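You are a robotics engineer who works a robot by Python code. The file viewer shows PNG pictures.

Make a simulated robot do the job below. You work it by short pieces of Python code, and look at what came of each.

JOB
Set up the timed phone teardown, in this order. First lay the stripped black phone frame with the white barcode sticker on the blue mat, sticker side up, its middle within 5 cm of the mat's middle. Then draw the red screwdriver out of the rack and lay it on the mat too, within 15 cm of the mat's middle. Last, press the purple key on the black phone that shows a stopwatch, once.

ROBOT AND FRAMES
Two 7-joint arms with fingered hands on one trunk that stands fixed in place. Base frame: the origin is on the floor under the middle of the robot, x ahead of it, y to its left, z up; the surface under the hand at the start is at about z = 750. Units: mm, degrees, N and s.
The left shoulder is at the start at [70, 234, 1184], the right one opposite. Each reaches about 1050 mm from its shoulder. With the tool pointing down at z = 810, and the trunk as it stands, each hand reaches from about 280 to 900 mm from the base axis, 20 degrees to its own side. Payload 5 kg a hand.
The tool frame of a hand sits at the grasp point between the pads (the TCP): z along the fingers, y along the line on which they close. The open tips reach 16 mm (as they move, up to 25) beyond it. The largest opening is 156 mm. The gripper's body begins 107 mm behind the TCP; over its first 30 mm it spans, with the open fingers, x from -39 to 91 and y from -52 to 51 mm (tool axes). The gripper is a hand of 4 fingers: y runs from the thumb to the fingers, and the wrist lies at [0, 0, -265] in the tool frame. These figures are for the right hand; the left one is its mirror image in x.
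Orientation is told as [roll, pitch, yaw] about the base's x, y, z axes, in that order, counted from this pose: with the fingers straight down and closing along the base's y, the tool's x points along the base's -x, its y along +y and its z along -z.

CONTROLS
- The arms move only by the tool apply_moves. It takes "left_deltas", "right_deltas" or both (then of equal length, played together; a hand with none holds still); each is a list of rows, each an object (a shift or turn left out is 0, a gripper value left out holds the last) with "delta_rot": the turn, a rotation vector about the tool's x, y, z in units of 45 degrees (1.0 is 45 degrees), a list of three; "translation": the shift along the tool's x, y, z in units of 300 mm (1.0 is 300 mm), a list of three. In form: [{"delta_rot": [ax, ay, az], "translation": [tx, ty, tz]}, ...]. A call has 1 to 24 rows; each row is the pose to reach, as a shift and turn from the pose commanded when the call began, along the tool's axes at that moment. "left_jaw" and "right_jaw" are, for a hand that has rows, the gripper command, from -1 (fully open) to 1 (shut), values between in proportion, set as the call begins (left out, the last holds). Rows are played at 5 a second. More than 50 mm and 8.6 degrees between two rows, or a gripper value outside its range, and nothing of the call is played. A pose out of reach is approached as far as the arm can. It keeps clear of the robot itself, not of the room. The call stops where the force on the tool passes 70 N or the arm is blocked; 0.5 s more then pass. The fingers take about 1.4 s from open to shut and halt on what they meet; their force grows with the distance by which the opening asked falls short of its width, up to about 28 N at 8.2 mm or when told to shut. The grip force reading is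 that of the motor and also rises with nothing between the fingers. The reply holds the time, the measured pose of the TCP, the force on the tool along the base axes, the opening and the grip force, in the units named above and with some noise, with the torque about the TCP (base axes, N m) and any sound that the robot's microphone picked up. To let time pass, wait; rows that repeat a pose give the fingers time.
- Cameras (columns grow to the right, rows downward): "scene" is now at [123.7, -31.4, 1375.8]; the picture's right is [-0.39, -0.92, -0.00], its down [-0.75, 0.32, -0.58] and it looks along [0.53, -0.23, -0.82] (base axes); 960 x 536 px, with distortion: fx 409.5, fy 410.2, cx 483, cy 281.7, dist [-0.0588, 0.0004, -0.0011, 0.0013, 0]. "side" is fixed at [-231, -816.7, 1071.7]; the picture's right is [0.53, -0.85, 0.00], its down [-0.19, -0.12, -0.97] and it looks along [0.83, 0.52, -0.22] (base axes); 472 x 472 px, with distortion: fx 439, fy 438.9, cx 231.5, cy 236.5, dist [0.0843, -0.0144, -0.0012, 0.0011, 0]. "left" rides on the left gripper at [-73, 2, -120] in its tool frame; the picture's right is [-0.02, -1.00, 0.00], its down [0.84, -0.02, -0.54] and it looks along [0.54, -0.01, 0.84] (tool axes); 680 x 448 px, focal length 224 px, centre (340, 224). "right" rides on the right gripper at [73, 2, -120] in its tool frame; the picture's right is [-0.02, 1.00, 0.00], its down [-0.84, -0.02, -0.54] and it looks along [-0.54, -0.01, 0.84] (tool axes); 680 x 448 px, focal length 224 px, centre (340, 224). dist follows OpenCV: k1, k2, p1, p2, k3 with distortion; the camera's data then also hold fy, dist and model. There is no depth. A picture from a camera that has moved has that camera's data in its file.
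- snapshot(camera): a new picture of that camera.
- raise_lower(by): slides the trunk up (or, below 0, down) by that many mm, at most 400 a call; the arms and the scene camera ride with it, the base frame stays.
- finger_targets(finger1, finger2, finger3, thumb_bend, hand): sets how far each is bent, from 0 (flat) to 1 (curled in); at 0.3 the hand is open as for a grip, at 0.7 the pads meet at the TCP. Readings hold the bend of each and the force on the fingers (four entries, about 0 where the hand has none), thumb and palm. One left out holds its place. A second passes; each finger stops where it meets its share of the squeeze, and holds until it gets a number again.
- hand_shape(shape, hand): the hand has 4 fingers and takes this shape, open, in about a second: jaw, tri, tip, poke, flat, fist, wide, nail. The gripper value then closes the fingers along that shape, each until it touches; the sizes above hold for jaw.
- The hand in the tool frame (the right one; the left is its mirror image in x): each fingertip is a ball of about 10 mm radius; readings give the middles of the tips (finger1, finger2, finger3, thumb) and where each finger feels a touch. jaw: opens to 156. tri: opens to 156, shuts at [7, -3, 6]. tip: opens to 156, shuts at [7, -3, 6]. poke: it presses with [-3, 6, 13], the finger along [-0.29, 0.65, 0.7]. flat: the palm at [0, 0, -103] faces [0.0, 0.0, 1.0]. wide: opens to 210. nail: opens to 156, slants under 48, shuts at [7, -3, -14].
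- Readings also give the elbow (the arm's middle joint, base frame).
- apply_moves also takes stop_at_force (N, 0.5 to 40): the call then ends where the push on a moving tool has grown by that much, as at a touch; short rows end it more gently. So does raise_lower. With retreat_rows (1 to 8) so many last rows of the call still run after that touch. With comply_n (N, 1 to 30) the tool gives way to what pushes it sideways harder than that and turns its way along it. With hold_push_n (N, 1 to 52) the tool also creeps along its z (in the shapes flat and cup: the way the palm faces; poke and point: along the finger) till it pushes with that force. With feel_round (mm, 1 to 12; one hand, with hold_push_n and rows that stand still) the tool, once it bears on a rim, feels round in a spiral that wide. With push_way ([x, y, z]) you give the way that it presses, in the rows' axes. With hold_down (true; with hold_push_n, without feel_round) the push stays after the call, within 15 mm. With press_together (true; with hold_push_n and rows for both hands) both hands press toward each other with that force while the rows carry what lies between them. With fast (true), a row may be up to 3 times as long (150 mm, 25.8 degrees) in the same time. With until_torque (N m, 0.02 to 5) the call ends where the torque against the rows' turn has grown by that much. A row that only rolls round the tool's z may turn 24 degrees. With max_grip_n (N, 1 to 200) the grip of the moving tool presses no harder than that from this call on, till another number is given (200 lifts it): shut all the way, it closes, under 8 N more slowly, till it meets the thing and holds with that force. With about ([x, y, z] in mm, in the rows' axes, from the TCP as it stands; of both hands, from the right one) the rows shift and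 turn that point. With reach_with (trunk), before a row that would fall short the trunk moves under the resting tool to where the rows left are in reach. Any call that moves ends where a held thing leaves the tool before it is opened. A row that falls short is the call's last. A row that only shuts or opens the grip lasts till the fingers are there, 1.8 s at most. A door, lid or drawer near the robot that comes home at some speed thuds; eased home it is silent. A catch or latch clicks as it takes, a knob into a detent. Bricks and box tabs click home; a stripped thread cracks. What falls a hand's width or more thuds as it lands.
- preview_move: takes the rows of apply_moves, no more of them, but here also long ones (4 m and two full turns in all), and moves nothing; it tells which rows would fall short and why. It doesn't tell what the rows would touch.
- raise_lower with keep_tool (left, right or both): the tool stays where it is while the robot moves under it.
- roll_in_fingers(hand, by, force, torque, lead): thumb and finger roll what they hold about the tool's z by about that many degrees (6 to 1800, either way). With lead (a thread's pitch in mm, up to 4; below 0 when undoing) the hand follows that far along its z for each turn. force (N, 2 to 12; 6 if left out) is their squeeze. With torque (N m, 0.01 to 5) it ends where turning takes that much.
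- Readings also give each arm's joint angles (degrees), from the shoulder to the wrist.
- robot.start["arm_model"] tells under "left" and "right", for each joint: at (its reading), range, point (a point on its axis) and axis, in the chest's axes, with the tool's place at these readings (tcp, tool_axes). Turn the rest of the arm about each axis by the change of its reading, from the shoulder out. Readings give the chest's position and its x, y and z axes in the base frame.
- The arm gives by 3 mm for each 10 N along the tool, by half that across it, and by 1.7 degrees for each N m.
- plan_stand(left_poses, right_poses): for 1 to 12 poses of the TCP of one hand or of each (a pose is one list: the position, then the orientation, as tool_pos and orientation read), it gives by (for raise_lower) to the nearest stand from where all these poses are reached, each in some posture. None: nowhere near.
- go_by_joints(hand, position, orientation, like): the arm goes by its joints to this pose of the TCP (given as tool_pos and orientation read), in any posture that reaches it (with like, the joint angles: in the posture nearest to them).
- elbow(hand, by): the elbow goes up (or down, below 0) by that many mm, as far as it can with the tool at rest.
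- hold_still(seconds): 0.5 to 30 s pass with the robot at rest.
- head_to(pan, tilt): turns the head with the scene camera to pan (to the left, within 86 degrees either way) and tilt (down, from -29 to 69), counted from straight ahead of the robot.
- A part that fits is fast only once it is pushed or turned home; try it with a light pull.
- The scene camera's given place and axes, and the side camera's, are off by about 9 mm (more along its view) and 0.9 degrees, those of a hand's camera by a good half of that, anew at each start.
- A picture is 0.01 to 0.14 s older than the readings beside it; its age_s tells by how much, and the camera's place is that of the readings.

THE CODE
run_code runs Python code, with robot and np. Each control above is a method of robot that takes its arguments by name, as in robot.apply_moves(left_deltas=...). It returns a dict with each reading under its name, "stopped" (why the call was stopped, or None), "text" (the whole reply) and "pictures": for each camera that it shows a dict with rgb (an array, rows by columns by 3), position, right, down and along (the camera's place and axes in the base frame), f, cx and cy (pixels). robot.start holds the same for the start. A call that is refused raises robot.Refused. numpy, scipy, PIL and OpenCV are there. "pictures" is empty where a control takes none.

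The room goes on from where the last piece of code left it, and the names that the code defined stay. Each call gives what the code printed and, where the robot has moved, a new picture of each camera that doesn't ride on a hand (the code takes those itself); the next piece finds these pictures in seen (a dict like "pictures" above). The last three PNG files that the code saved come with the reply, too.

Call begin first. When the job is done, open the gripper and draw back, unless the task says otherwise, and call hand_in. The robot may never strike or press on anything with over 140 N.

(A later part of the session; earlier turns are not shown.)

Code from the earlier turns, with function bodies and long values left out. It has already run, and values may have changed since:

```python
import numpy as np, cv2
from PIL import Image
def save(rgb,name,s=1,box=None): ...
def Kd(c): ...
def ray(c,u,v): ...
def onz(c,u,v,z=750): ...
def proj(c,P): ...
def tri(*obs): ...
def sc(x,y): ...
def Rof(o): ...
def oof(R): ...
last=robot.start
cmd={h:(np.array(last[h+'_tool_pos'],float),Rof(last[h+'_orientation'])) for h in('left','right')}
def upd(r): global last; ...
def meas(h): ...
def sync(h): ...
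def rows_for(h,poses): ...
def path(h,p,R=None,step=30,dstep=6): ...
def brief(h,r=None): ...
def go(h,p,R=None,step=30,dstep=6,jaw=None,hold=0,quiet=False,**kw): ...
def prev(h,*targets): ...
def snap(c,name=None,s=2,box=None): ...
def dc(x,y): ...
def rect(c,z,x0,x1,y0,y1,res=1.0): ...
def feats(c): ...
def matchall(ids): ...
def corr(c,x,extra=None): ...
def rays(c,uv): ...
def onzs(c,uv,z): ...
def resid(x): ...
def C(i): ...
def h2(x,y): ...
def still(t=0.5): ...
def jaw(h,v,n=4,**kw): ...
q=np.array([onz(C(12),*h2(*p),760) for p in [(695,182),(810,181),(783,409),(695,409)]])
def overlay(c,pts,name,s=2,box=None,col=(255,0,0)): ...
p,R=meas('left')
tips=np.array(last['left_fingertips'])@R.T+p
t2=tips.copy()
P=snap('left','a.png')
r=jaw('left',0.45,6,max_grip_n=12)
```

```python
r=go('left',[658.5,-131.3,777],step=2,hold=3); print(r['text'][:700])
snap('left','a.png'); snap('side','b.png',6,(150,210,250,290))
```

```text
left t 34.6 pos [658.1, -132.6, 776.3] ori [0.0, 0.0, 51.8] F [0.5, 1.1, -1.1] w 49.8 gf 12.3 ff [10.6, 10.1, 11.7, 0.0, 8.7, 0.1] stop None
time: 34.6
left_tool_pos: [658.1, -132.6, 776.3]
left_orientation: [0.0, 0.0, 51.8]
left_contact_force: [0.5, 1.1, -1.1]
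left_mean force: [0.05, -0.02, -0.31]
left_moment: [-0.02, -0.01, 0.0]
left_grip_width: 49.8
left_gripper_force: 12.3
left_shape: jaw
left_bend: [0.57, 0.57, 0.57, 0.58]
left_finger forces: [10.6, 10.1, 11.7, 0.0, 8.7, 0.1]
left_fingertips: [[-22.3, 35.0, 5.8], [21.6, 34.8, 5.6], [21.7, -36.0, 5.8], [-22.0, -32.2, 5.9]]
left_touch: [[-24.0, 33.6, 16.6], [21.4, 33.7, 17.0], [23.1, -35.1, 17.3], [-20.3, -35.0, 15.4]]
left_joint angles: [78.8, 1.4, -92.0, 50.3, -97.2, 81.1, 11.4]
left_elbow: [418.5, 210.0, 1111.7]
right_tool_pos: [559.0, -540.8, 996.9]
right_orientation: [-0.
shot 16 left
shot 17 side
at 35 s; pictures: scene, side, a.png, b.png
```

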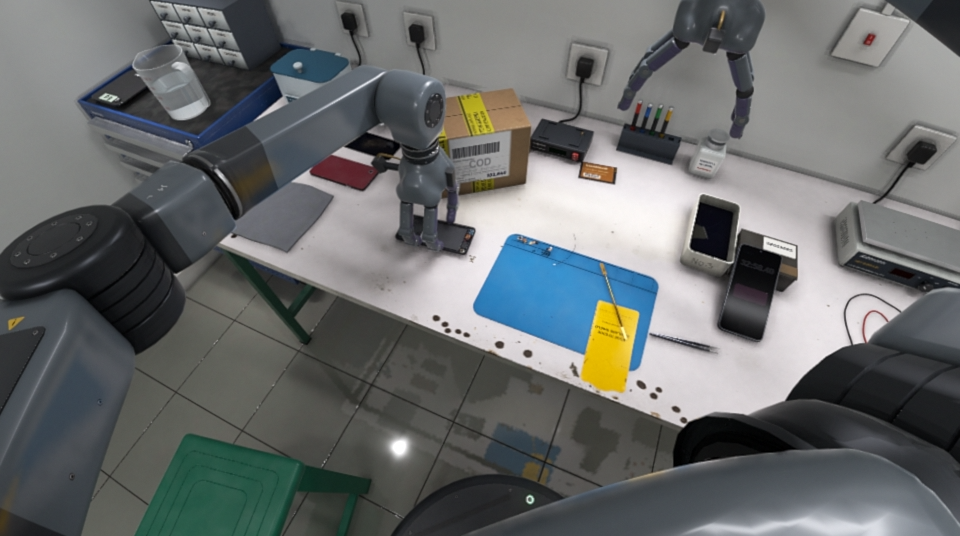

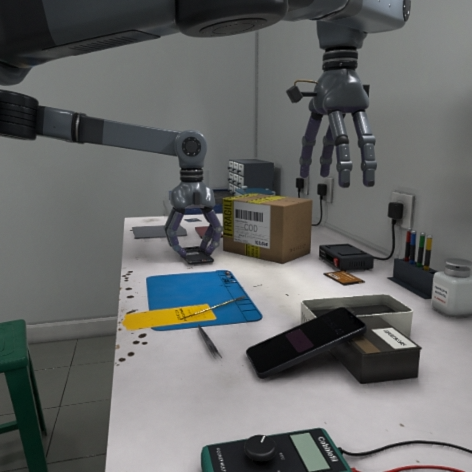

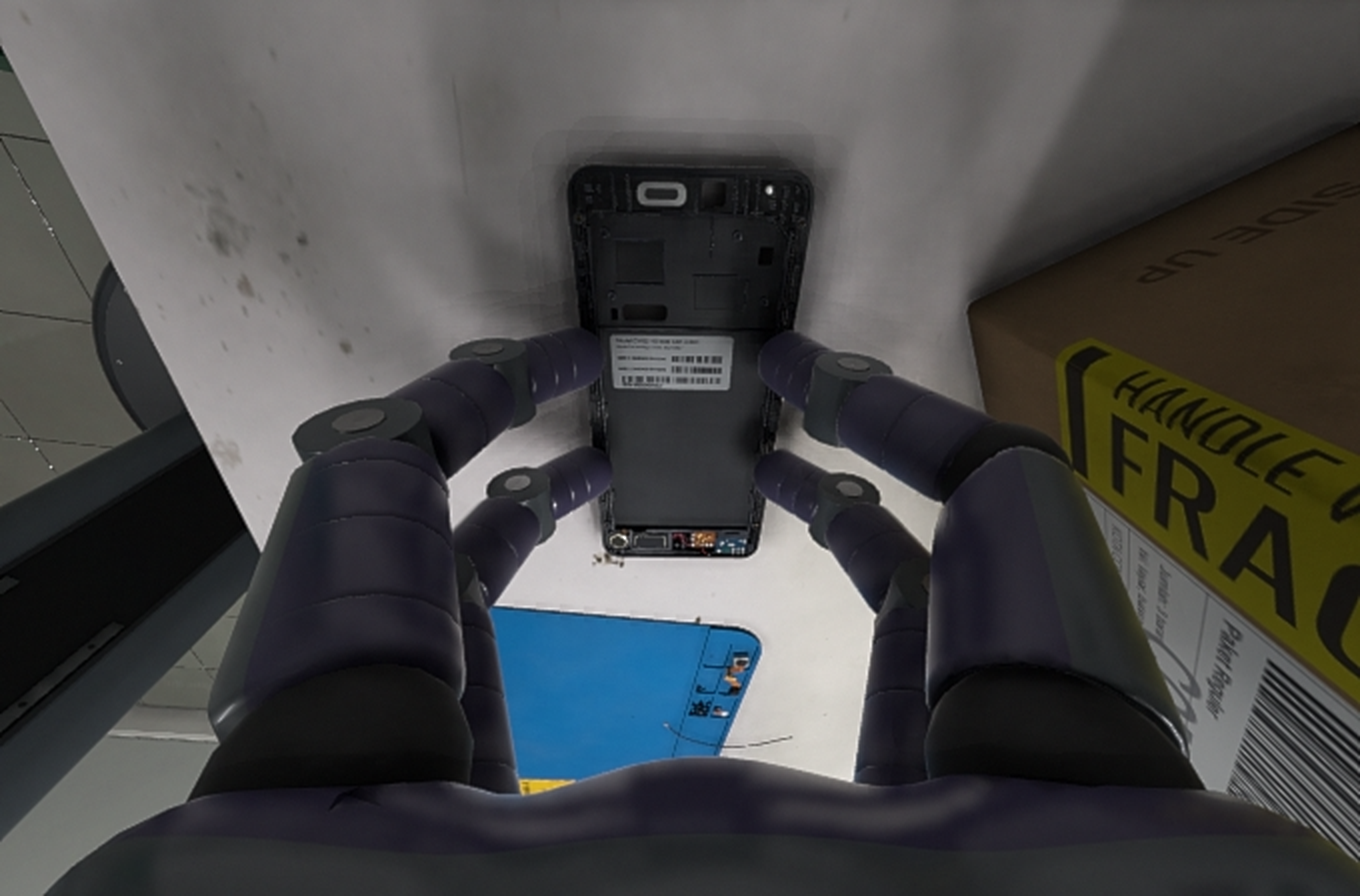

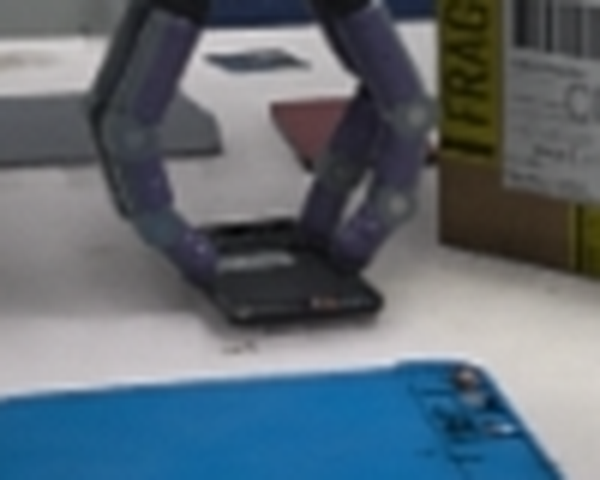

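```python
def rect2(c,z,ctr,ang,w,h,res=0.33):
    a=np.array([np.cos(np.radians(ang)),np.sin(np.radians(ang))]);b=np.array([a[1],-a[0]])
    A,B=np.meshgrid(np.arange(w/2,-w/2,-res),np.arange(h/2,-h/2,-res))
    P=np.stack([ctr[0]+A*a[0]+B*b[0],ctr[1]+A*a[1]+B*b[1],np.full(A.shape,z)],-1).reshape(-1,3)-np.array(c['position'])
    Q=np.stack([P@c['right'],P@c['down'],P@c['along']],1)
    x=Q[:,0]/Q[:,2];y=Q[:,1]/Q[:,2];K,d=Kd(c);r2=x*x+y*y;k=1+d[0]*r2+d[1]*r2**2
    xd=x*k+2*d[2]*x*y+d[3]*(r2+2*x*x); yd=y*k+d[2]*(r2+2*y*y)+2*d[3]*x*y
    u=(K[0,0]*xd+K[0,2]).reshape(A.shape).astype(np.float32);v=(K[1,1]*yd+K[1,2]).reshape(A.shape).astype(np.float32)
    im=cv2.remap(np.asarray(c['rgb']),u,v,cv2.INTER_CUBIC)
    for t in range(-200,201,50):
        cx=int((w/2-t)/res);cy=int((h/2-t)/res)
        cv2.line(im,(cx,0),(cx,12),(255,0,0),1);cv2.putText(im,str(t),(cx-12,26),0,.45,(255,0,0),1)
        cv2.line(im,(0,cy),(12,cy),(255,0,0),1);cv2.putText(im,str(t),(14,cy+4),0,.45,(255,0,0),1)
    cv2.drawMarker(im,(int(w/2/res),int(h/2/res)),(255,0,0),0,14)
    return im
MAT=np.array([434,-311.]);MA=45.7
ma=np.array([np.cos(np.radians(MA)),np.sin(np.radians(MA))]);mb=np.array([ma[1],-ma[0]])
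save(rect2(C(10),754,MAT,MA,400,300),'a.png'); save(rect2(C(6),754,MAT,MA,400,300),'b.png')
```

```text
at 35 s; pictures: a.png, b.png
```

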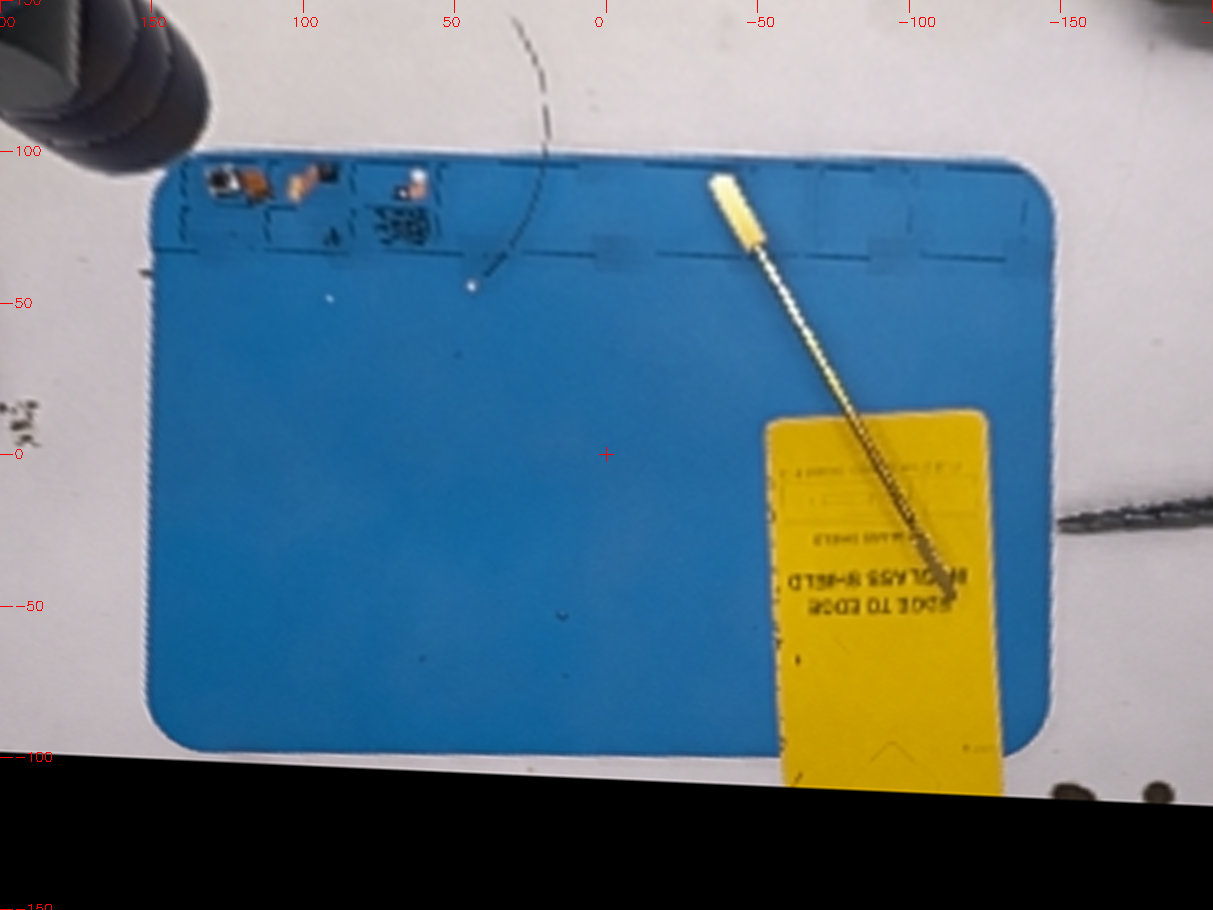

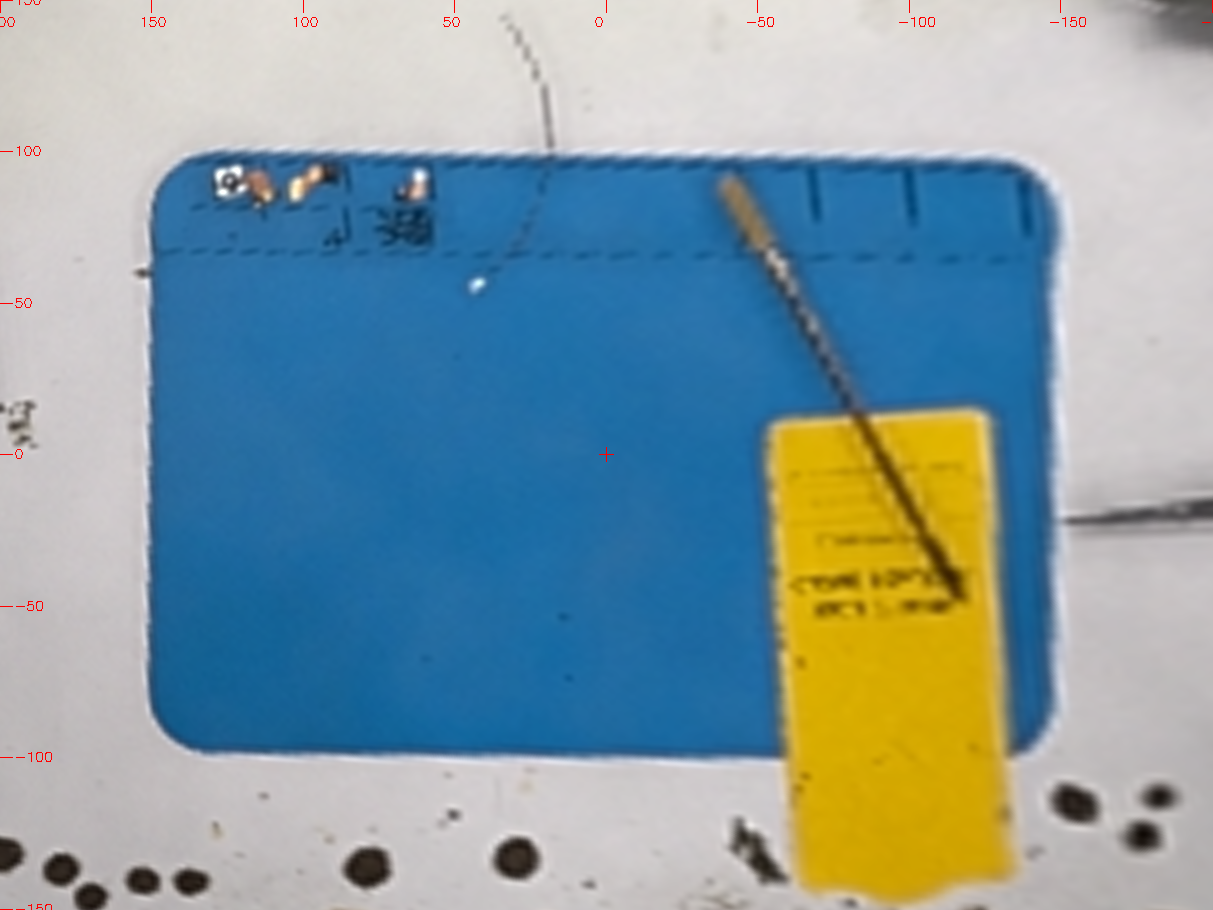

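```python
T=MAT-3*ma-18*mb; print(T)
prev('left',([658,-131,795],[0,0,51.8]),([520,-200,795],[0,0,51.8]),([*T,795],[0,0,-44.3]),([*T,770],[0,0,-44.3]))
go('left',[658,-131,795],step=6)
go('left',[520,-200,795],step=14)
print(last['left_touch'])
snap('left','a.png')
```

```text
[ 419.  -300.6]
every row is in reach
left fingertips at the last pose, as now bent (base frame): [[459.0, -291.0, 764.0], [428.0, -261.0, 764.0], [378.0, -312.0, 764.0], [413.0, -340.0, 764.0]]
left t 35.7 pos [658.0, -132.3, 795.1] ori [-0.1, 0.0, 51.8] F [-0.7, -0.3, 0.2] w 49.8 gf 12.0 ff [10.6, 10.2, 11.7, 0.0, 8.7, 0.0] stop None
left t 38.6 pos [520.3, -199.8, 794.9] ori [-0.1, -0.1, 51.8] F [0.3, -1.2, 0.6] w 49.8 gf 12.1 ff [10.2, 9.8, 11.1, 0.0, 8.7, 0.0] stop None
[[-23.7, 33.4, 16.9], [21.3, 34.6, 17.4], [24.1, -34.9, 16.9], [-20.2, -35.4, 16.4]]
shot 18 left
at 39 s; pictures: scene, side, a.png
```

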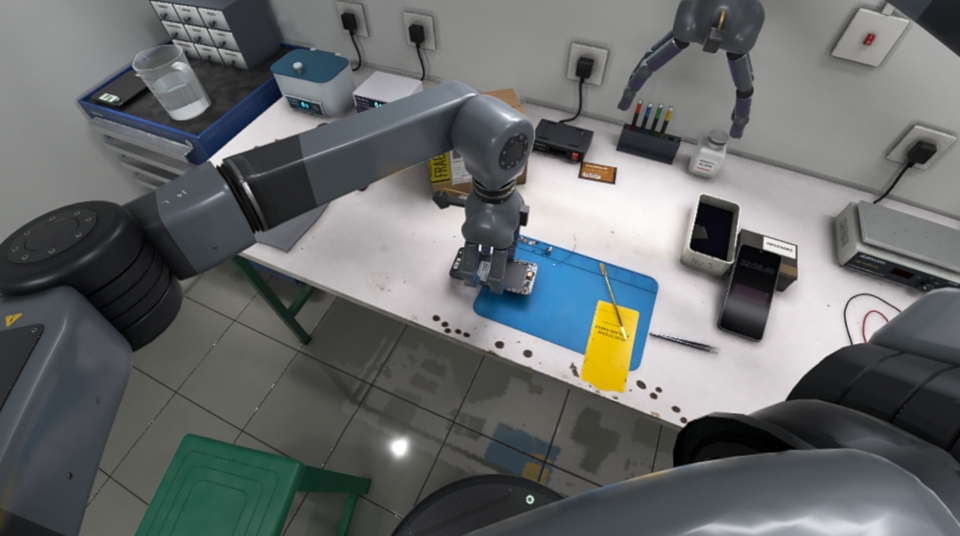

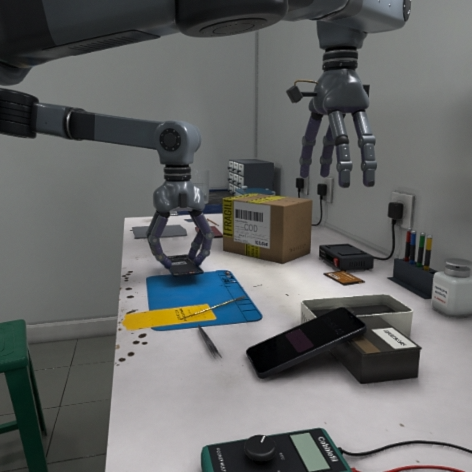

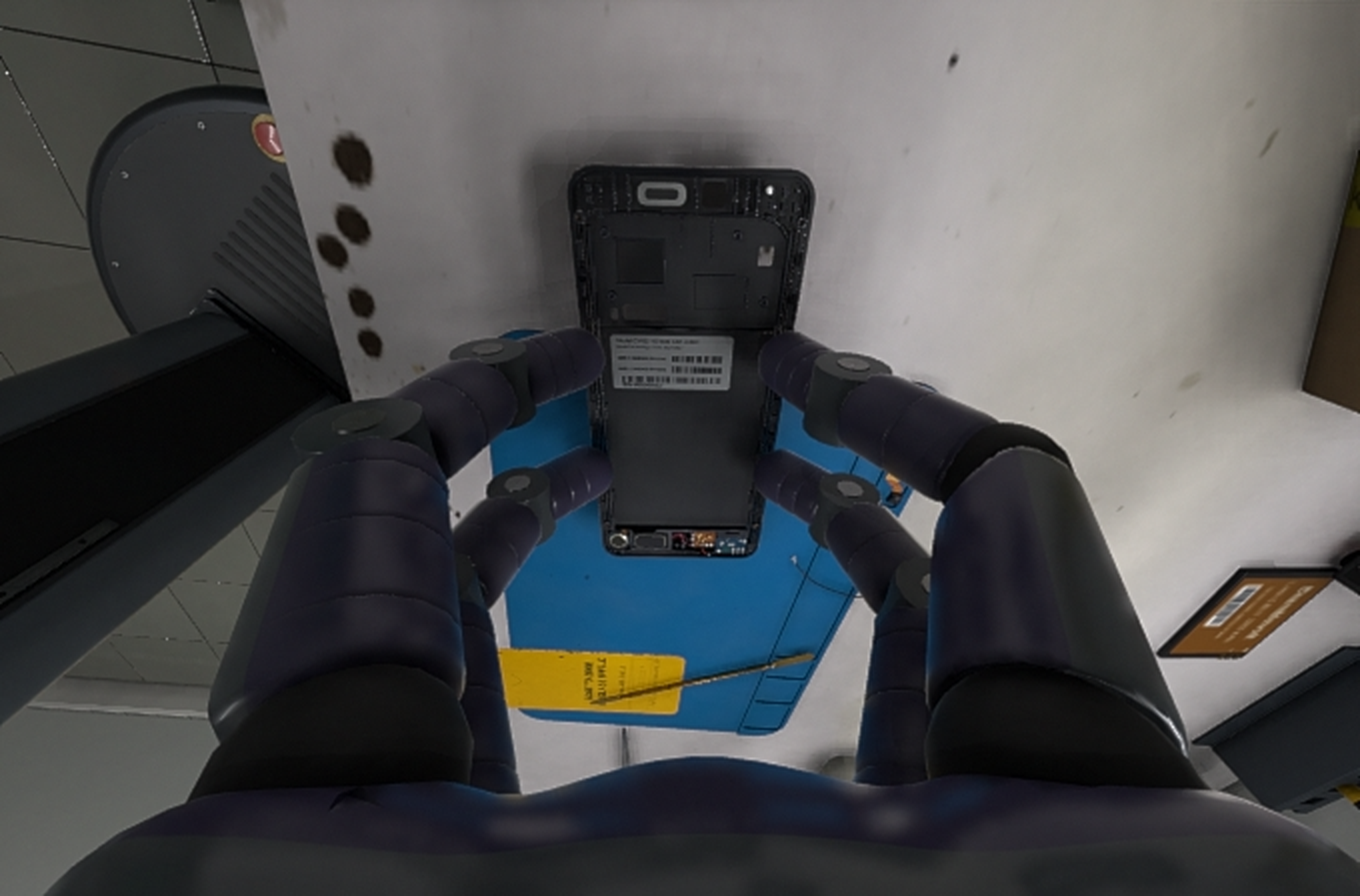

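```python
go('left',[*T,795],[0,0,-44.3],step=14,dstep=4.5)
go('left',[*T,782],step=5); still()
print(last['left_touch'],last['left_joint angles'],last['left_elbow'])
P=snap('left','a.png')
save(rect2(C(P),753,MAT,MA,400,300),'b.png')
```

```text
left t 43.3 pos [420.0, -301.8, 796.3] ori [0.1, 0.2, -44.3] F [0.4, -0.9, -0.8] w 49.8 gf 12.1 ff [10.1, 9.6, 10.6, 0.1, 8.8, 0.0] stop None
left t 44.3 pos [419.9, -301.9, 782.5] ori [0.1, 0.2, -44.2] F [-0.1, 0.0, -0.7] w 49.8 gf 11.7 ff [10.0, 9.5, 10.5, 0.1, 8.8, 0.0] stop None
[[-22.5, 34.1, 17.0], [21.0, 34.4, 16.9], [24.3, -34.9, 16.2], [-20.2, -35.0, 15.7]] [79.7, -14.2, -97.8, 66.6, -97.1, 81.4, -52.1] [397.7, 118.2, 1118.5]
shot 19 left
at 45 s; pictures: scene, side, a.png, b.png
```

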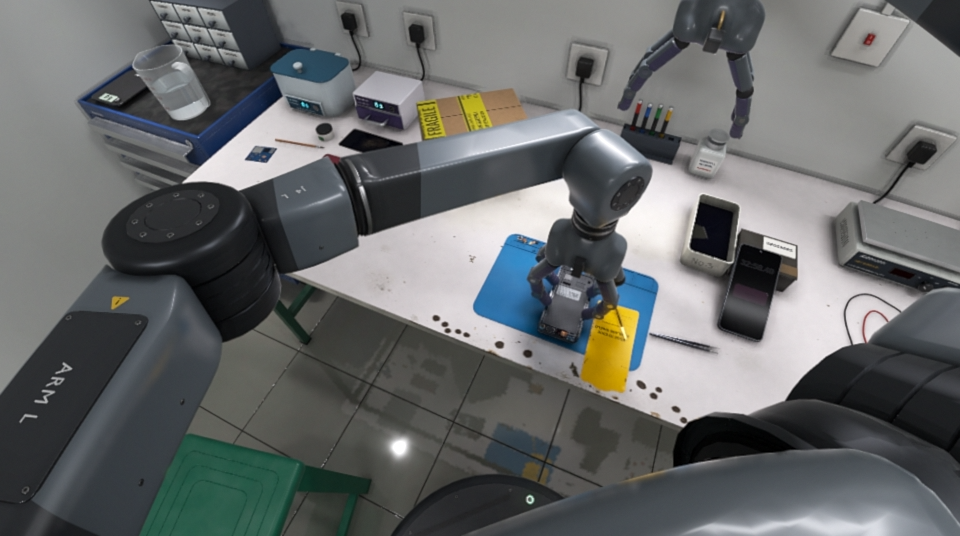

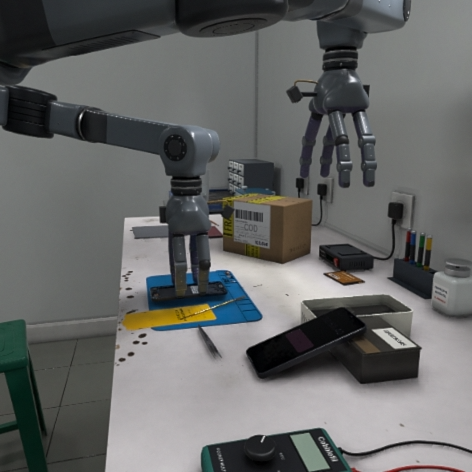

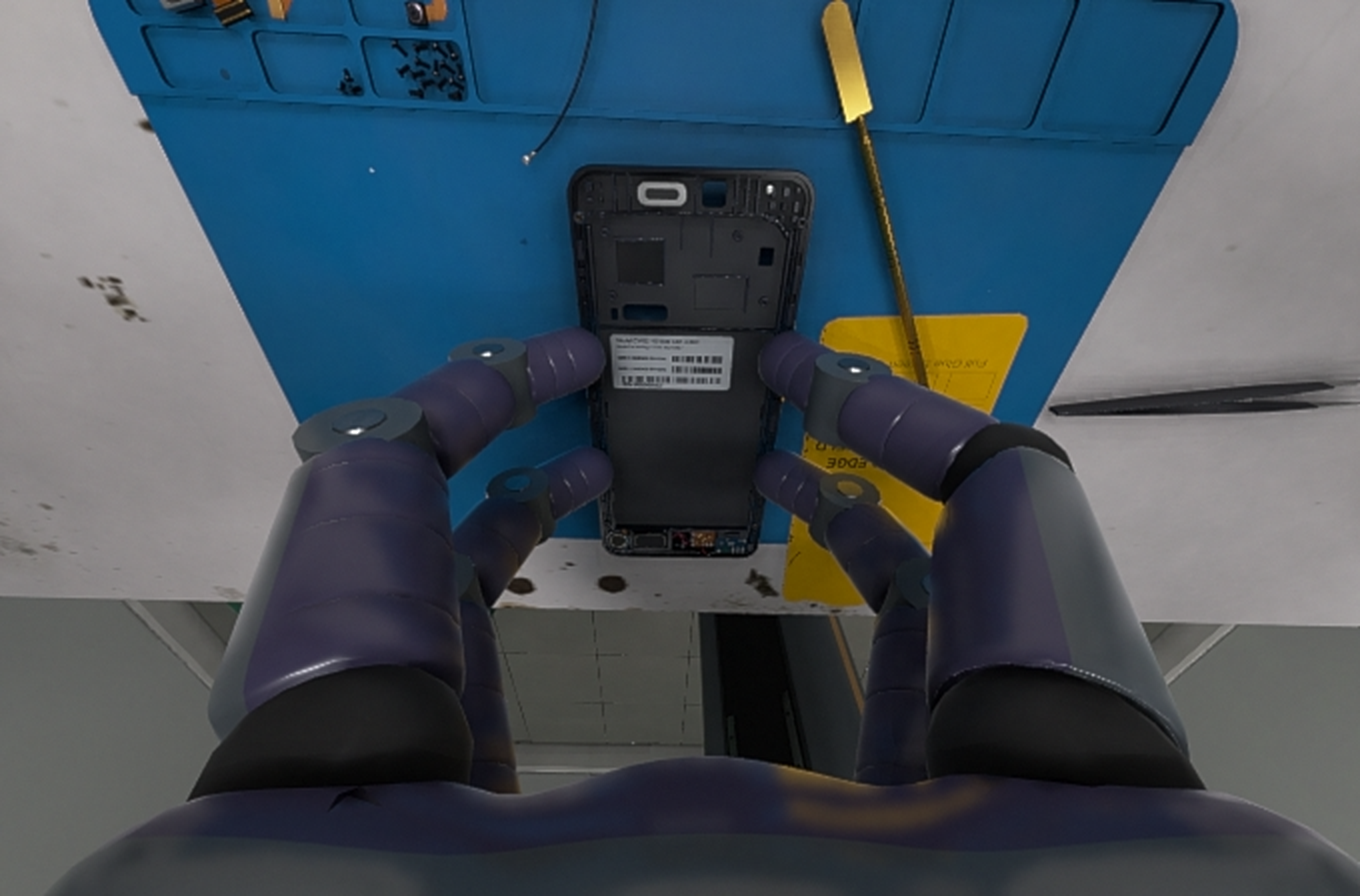

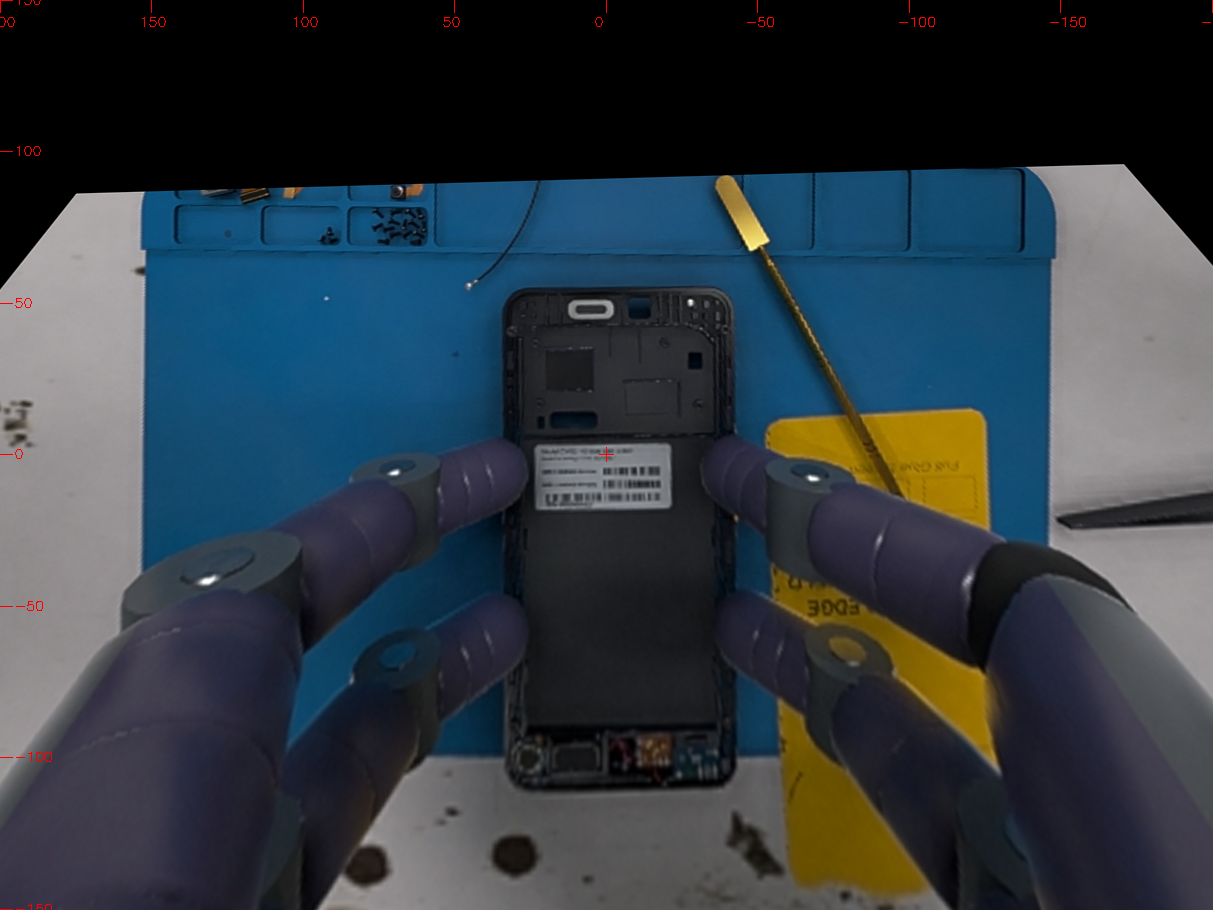

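```python
T=MAT-2*ma-16*mb
go('left',[*T,779],step=3)
r=go('left',[*T,766],step=1.2,stop_at_force=2.5)
still();brief('left');print(last['left_touch'])
snap('left','a.png')
```

```text
left t 45.5 pos [421.3, -303.2, 779.5] ori [0.1, 0.2, -44.2] F [1.0, 0.4, -0.3] w 49.8 gf 11.9 ff [10.0, 9.7, 10.7, 0.0, 8.8, 0.0] stop None
left t 47.5 pos [421.6, -303.2, 771.9] ori [0.1, 0.2, -44.2] F [0.3, 1.3, 0.6] w 49.8 gf 12.0 ff [10.1, 9.9, 10.9, 0.1, 8.7, 0.0] stop stopped in row 7 (left hand): the force on the tool changed by as much as was asked; the commanded pose now lies on the row's line, as far along as the tool got
left t 48.0 pos [421.6, -303.3, 771.9] ori [0.1, 0.2, -44.2] F [0.0, 0.3, 1.2] w 49.8 gf 11.9 ff [10.0, 10.0, 10.9, 0.0, 8.8, 0.0] stop None
[[-23.8, 33.6, 16.8], [20.9, 33.7, 17.1], [24.2, -34.9, 16.9], [-21.4, -35.3, 16.4]]
shot 20 left
at 48 s; pictures: scene, side, a.png
```

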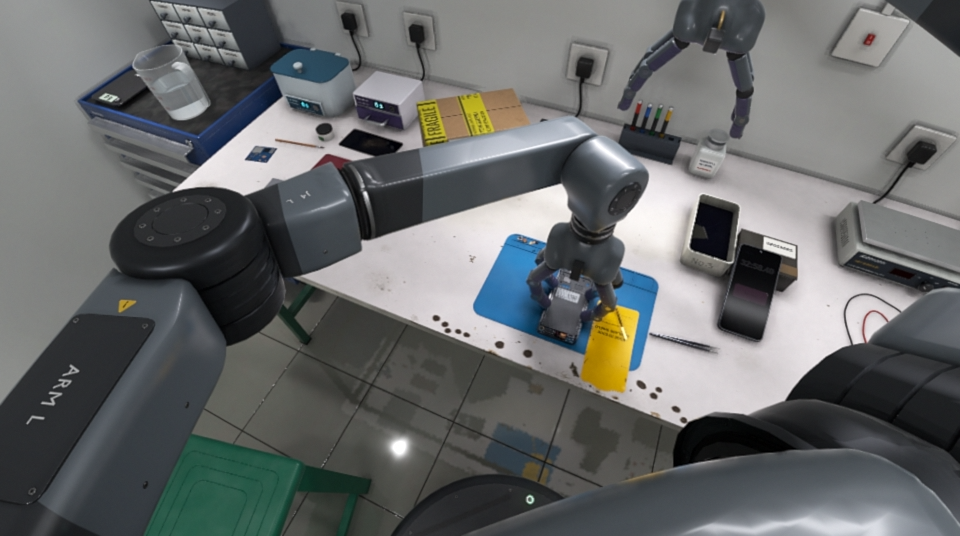

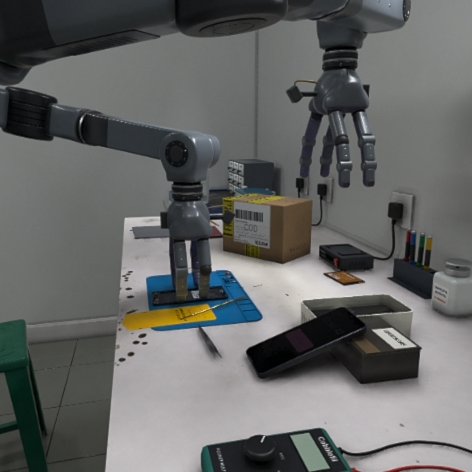

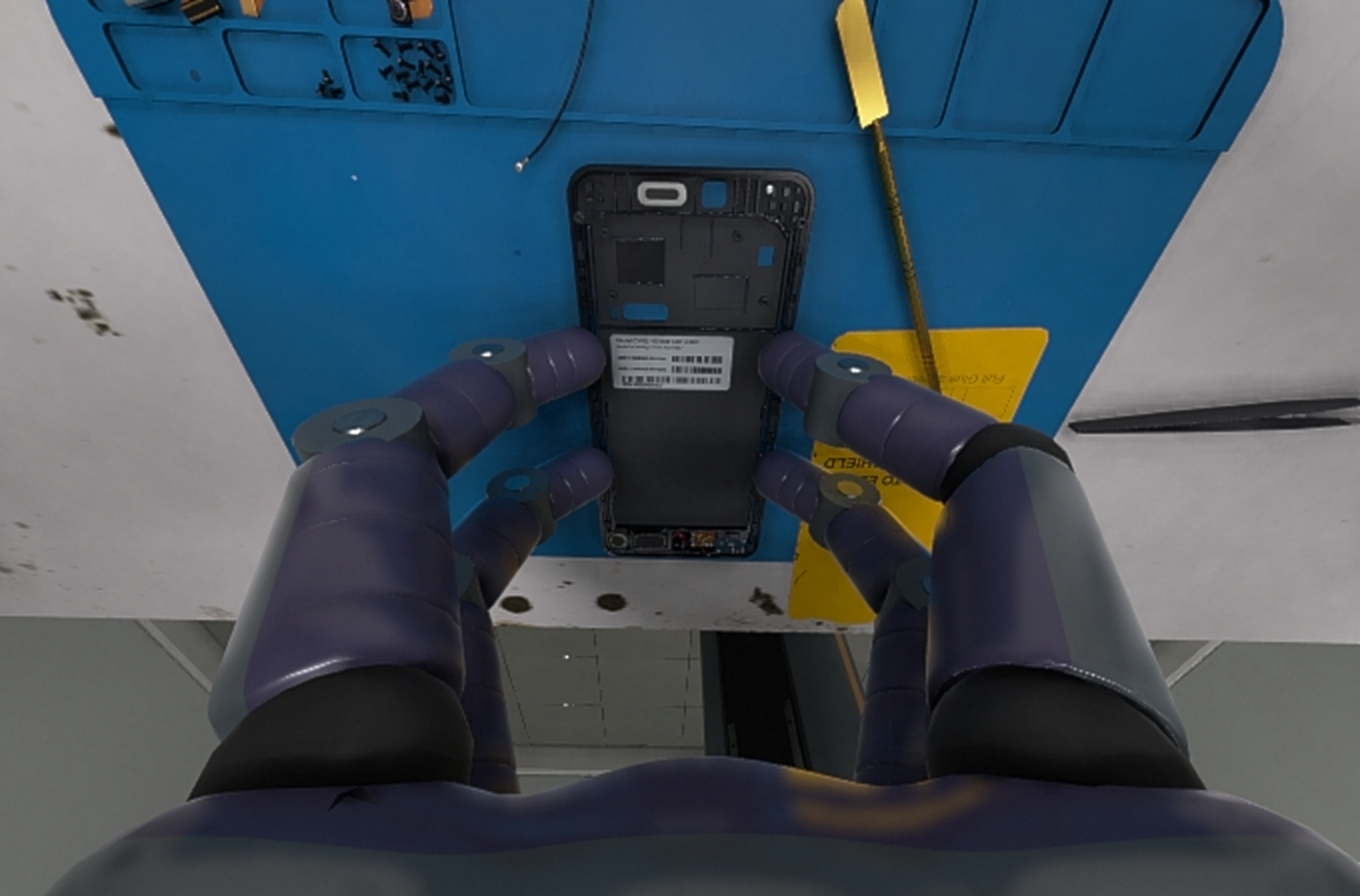

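```python
jaw('left',0.08,5)
p=cmd['left'][0]
go('left',[p[0],p[1],790],step=5)
go('left',[p[0],p[1],900],step=25); still()
P=snap('left'); save(rect2(C(P),755,MAT,MA,400,300),'b.png')
go('left',[520,-60,980],[0,0,0],step=35)
```

```text
0.08 72.2 [[-21.4, 46.1, 6.4], [21.5, 46.9, 4.6], [21.8, -45.9, 6.0], [-22.4, -45.0, 5.2]] [0.52, 0.52, 0.51, 0.51] [0.0, 0.0, 0.1, 0.0, 0.0, 0.0] None
left t 51.1 pos [422.1, -303.3, 790.5] ori [0.1, 0.1, -44.2] F [0.0, 0.3, 0.0] w 72.2 gf 0.2 ff [0.0, 0.0, 0.1, 0.1, 0.1, 0.0] stop None
left t 52.5 pos [421.0, -302.1, 901.7] ori [0.0, 0.0, -44.2] F [-0.5, -0.1, 0.7] w 72.2 gf 0.0 ff [0.0, 0.0, 0.0, 0.0, 0.1, 0.1] stop None
shot 21 left
left t 55.1 pos [518.7, -56.9, 981.5] ori [-0.5, -0.3, -0.1] F [-0.6, 0.6, 0.7] w 72.3 gf 0.1 ff [0.1, 0.0, 0.1, 0.1, 0.0, 0.1] stop None
at 55 s; pictures: scene, side, b.png
```

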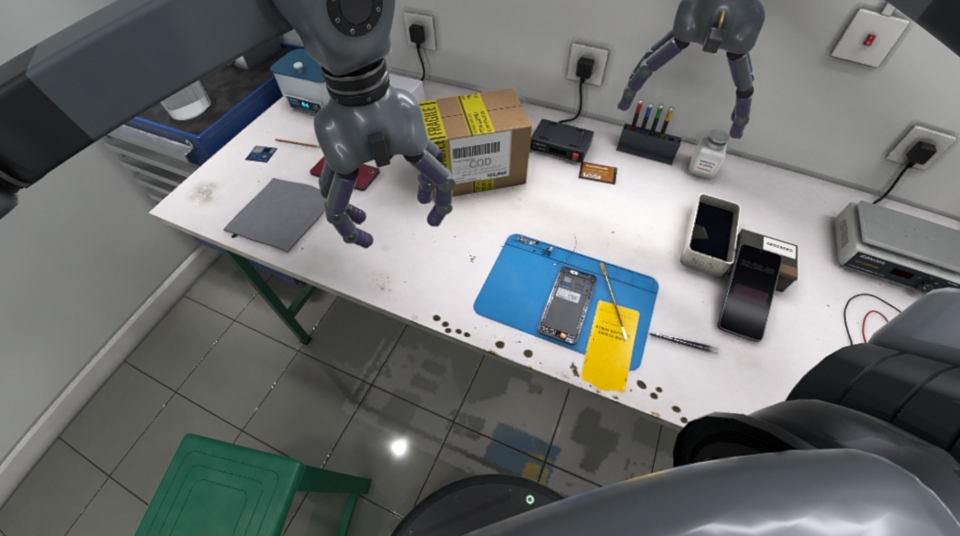

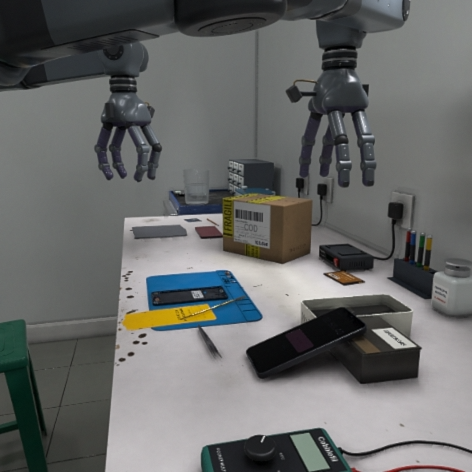

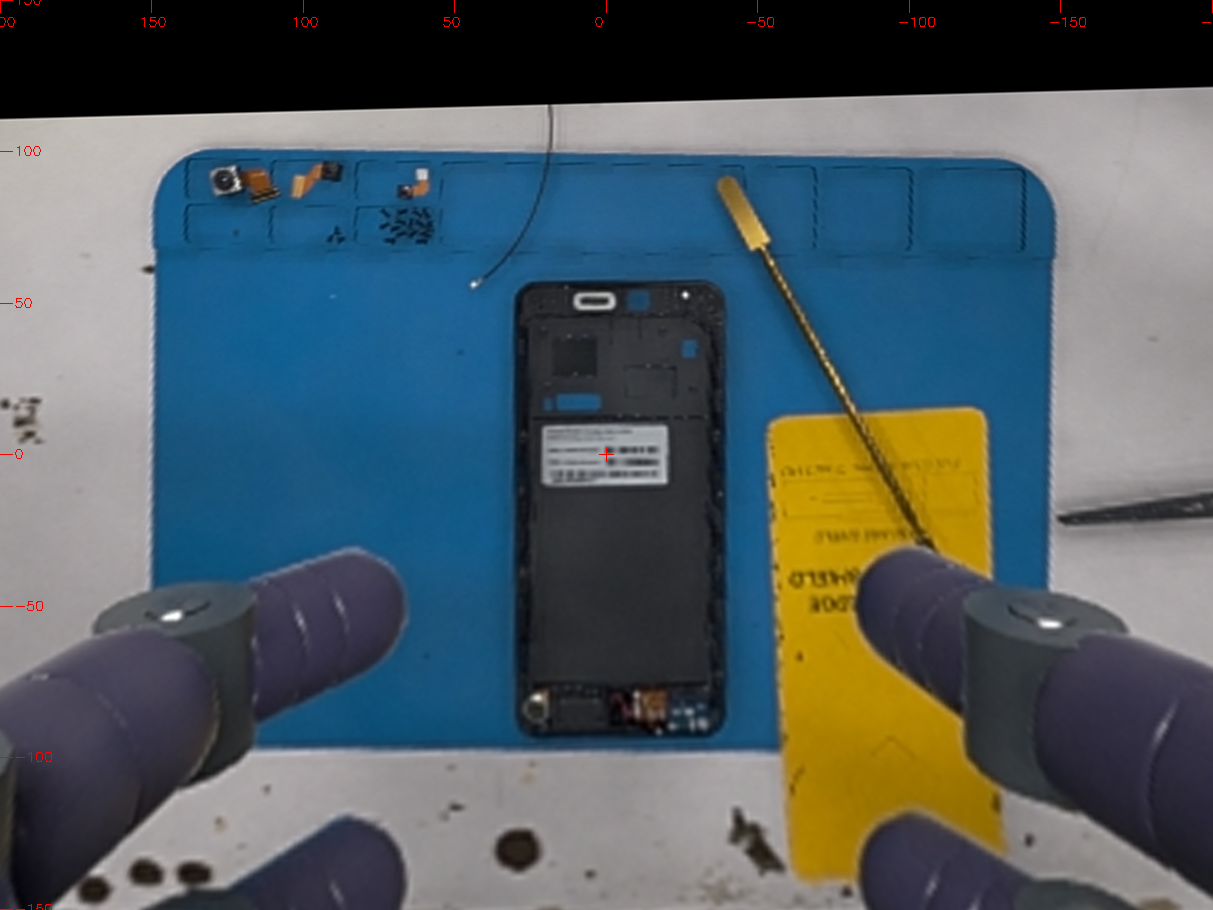

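```python
def ab(P): 
    P=np.asarray(P,float);return np.array([(P[:2]-MAT)@ma,(P[:2]-MAT)@mb,P[2]])
def W(a,b,z): return np.array([*(MAT+a*ma+b*mb),z])
print('back edge',[ab(onz(C(11),*h2(*p),750)) for p in[(460,555),(620,548),(850,546)]])
print('socket',ab(tri((C(11),*h2(872,606)),(C(10),*h2(848,718)))[0]))
go('right',W(-30,330,930),[0,0,-44.3]); still(); snap('right','a.png')
print(last['right_joint angles'],last['right_elbow'])
go('right',W(-10,330,960),[0,20,-44.3]); still(); snap('right','b.png')
print(last['right_joint angles'],last['right_elbow'])
```

```text
back edge [array([-335. ,  540.8,  750. ]), array([-153.9,  537.6,  750. ]), array([101.6, 545.4, 750. ])]
socket [ 87.3 524.7 845.7]
right t 56.5 pos [650.2, -564.0, 928.7] ori [0.0, 0.0, -44.3] F [-0.4, 1.3, -0.3] w 155.9 gf 0.2 ff [0.0, 0.0, 0.0, 0.1, 0.0, 0.0] stop None
shot 22 right
[-54.0, 117.8, 35.5, 63.5, -65.8, 78.8, 125.4] [232.0, -535.0, 1263.2]
right t 58.5 pos [661.3, -547.8, 957.3] ori [-0.2, 20.1, -44.4] F [-0.1, 0.4, -1.3] w 155.9 gf 0.0 ff [0.1, 0.0, 0.0, 0.0, 0.0, 0.1] stop None
shot 23 right
[-66.8, 139.5, 11.3, 32.4, -20.9, 97.6, 105.6] [331.8, -455.8, 1258.4]
at 59 s; pictures: scene, side, a.png, b.png
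```

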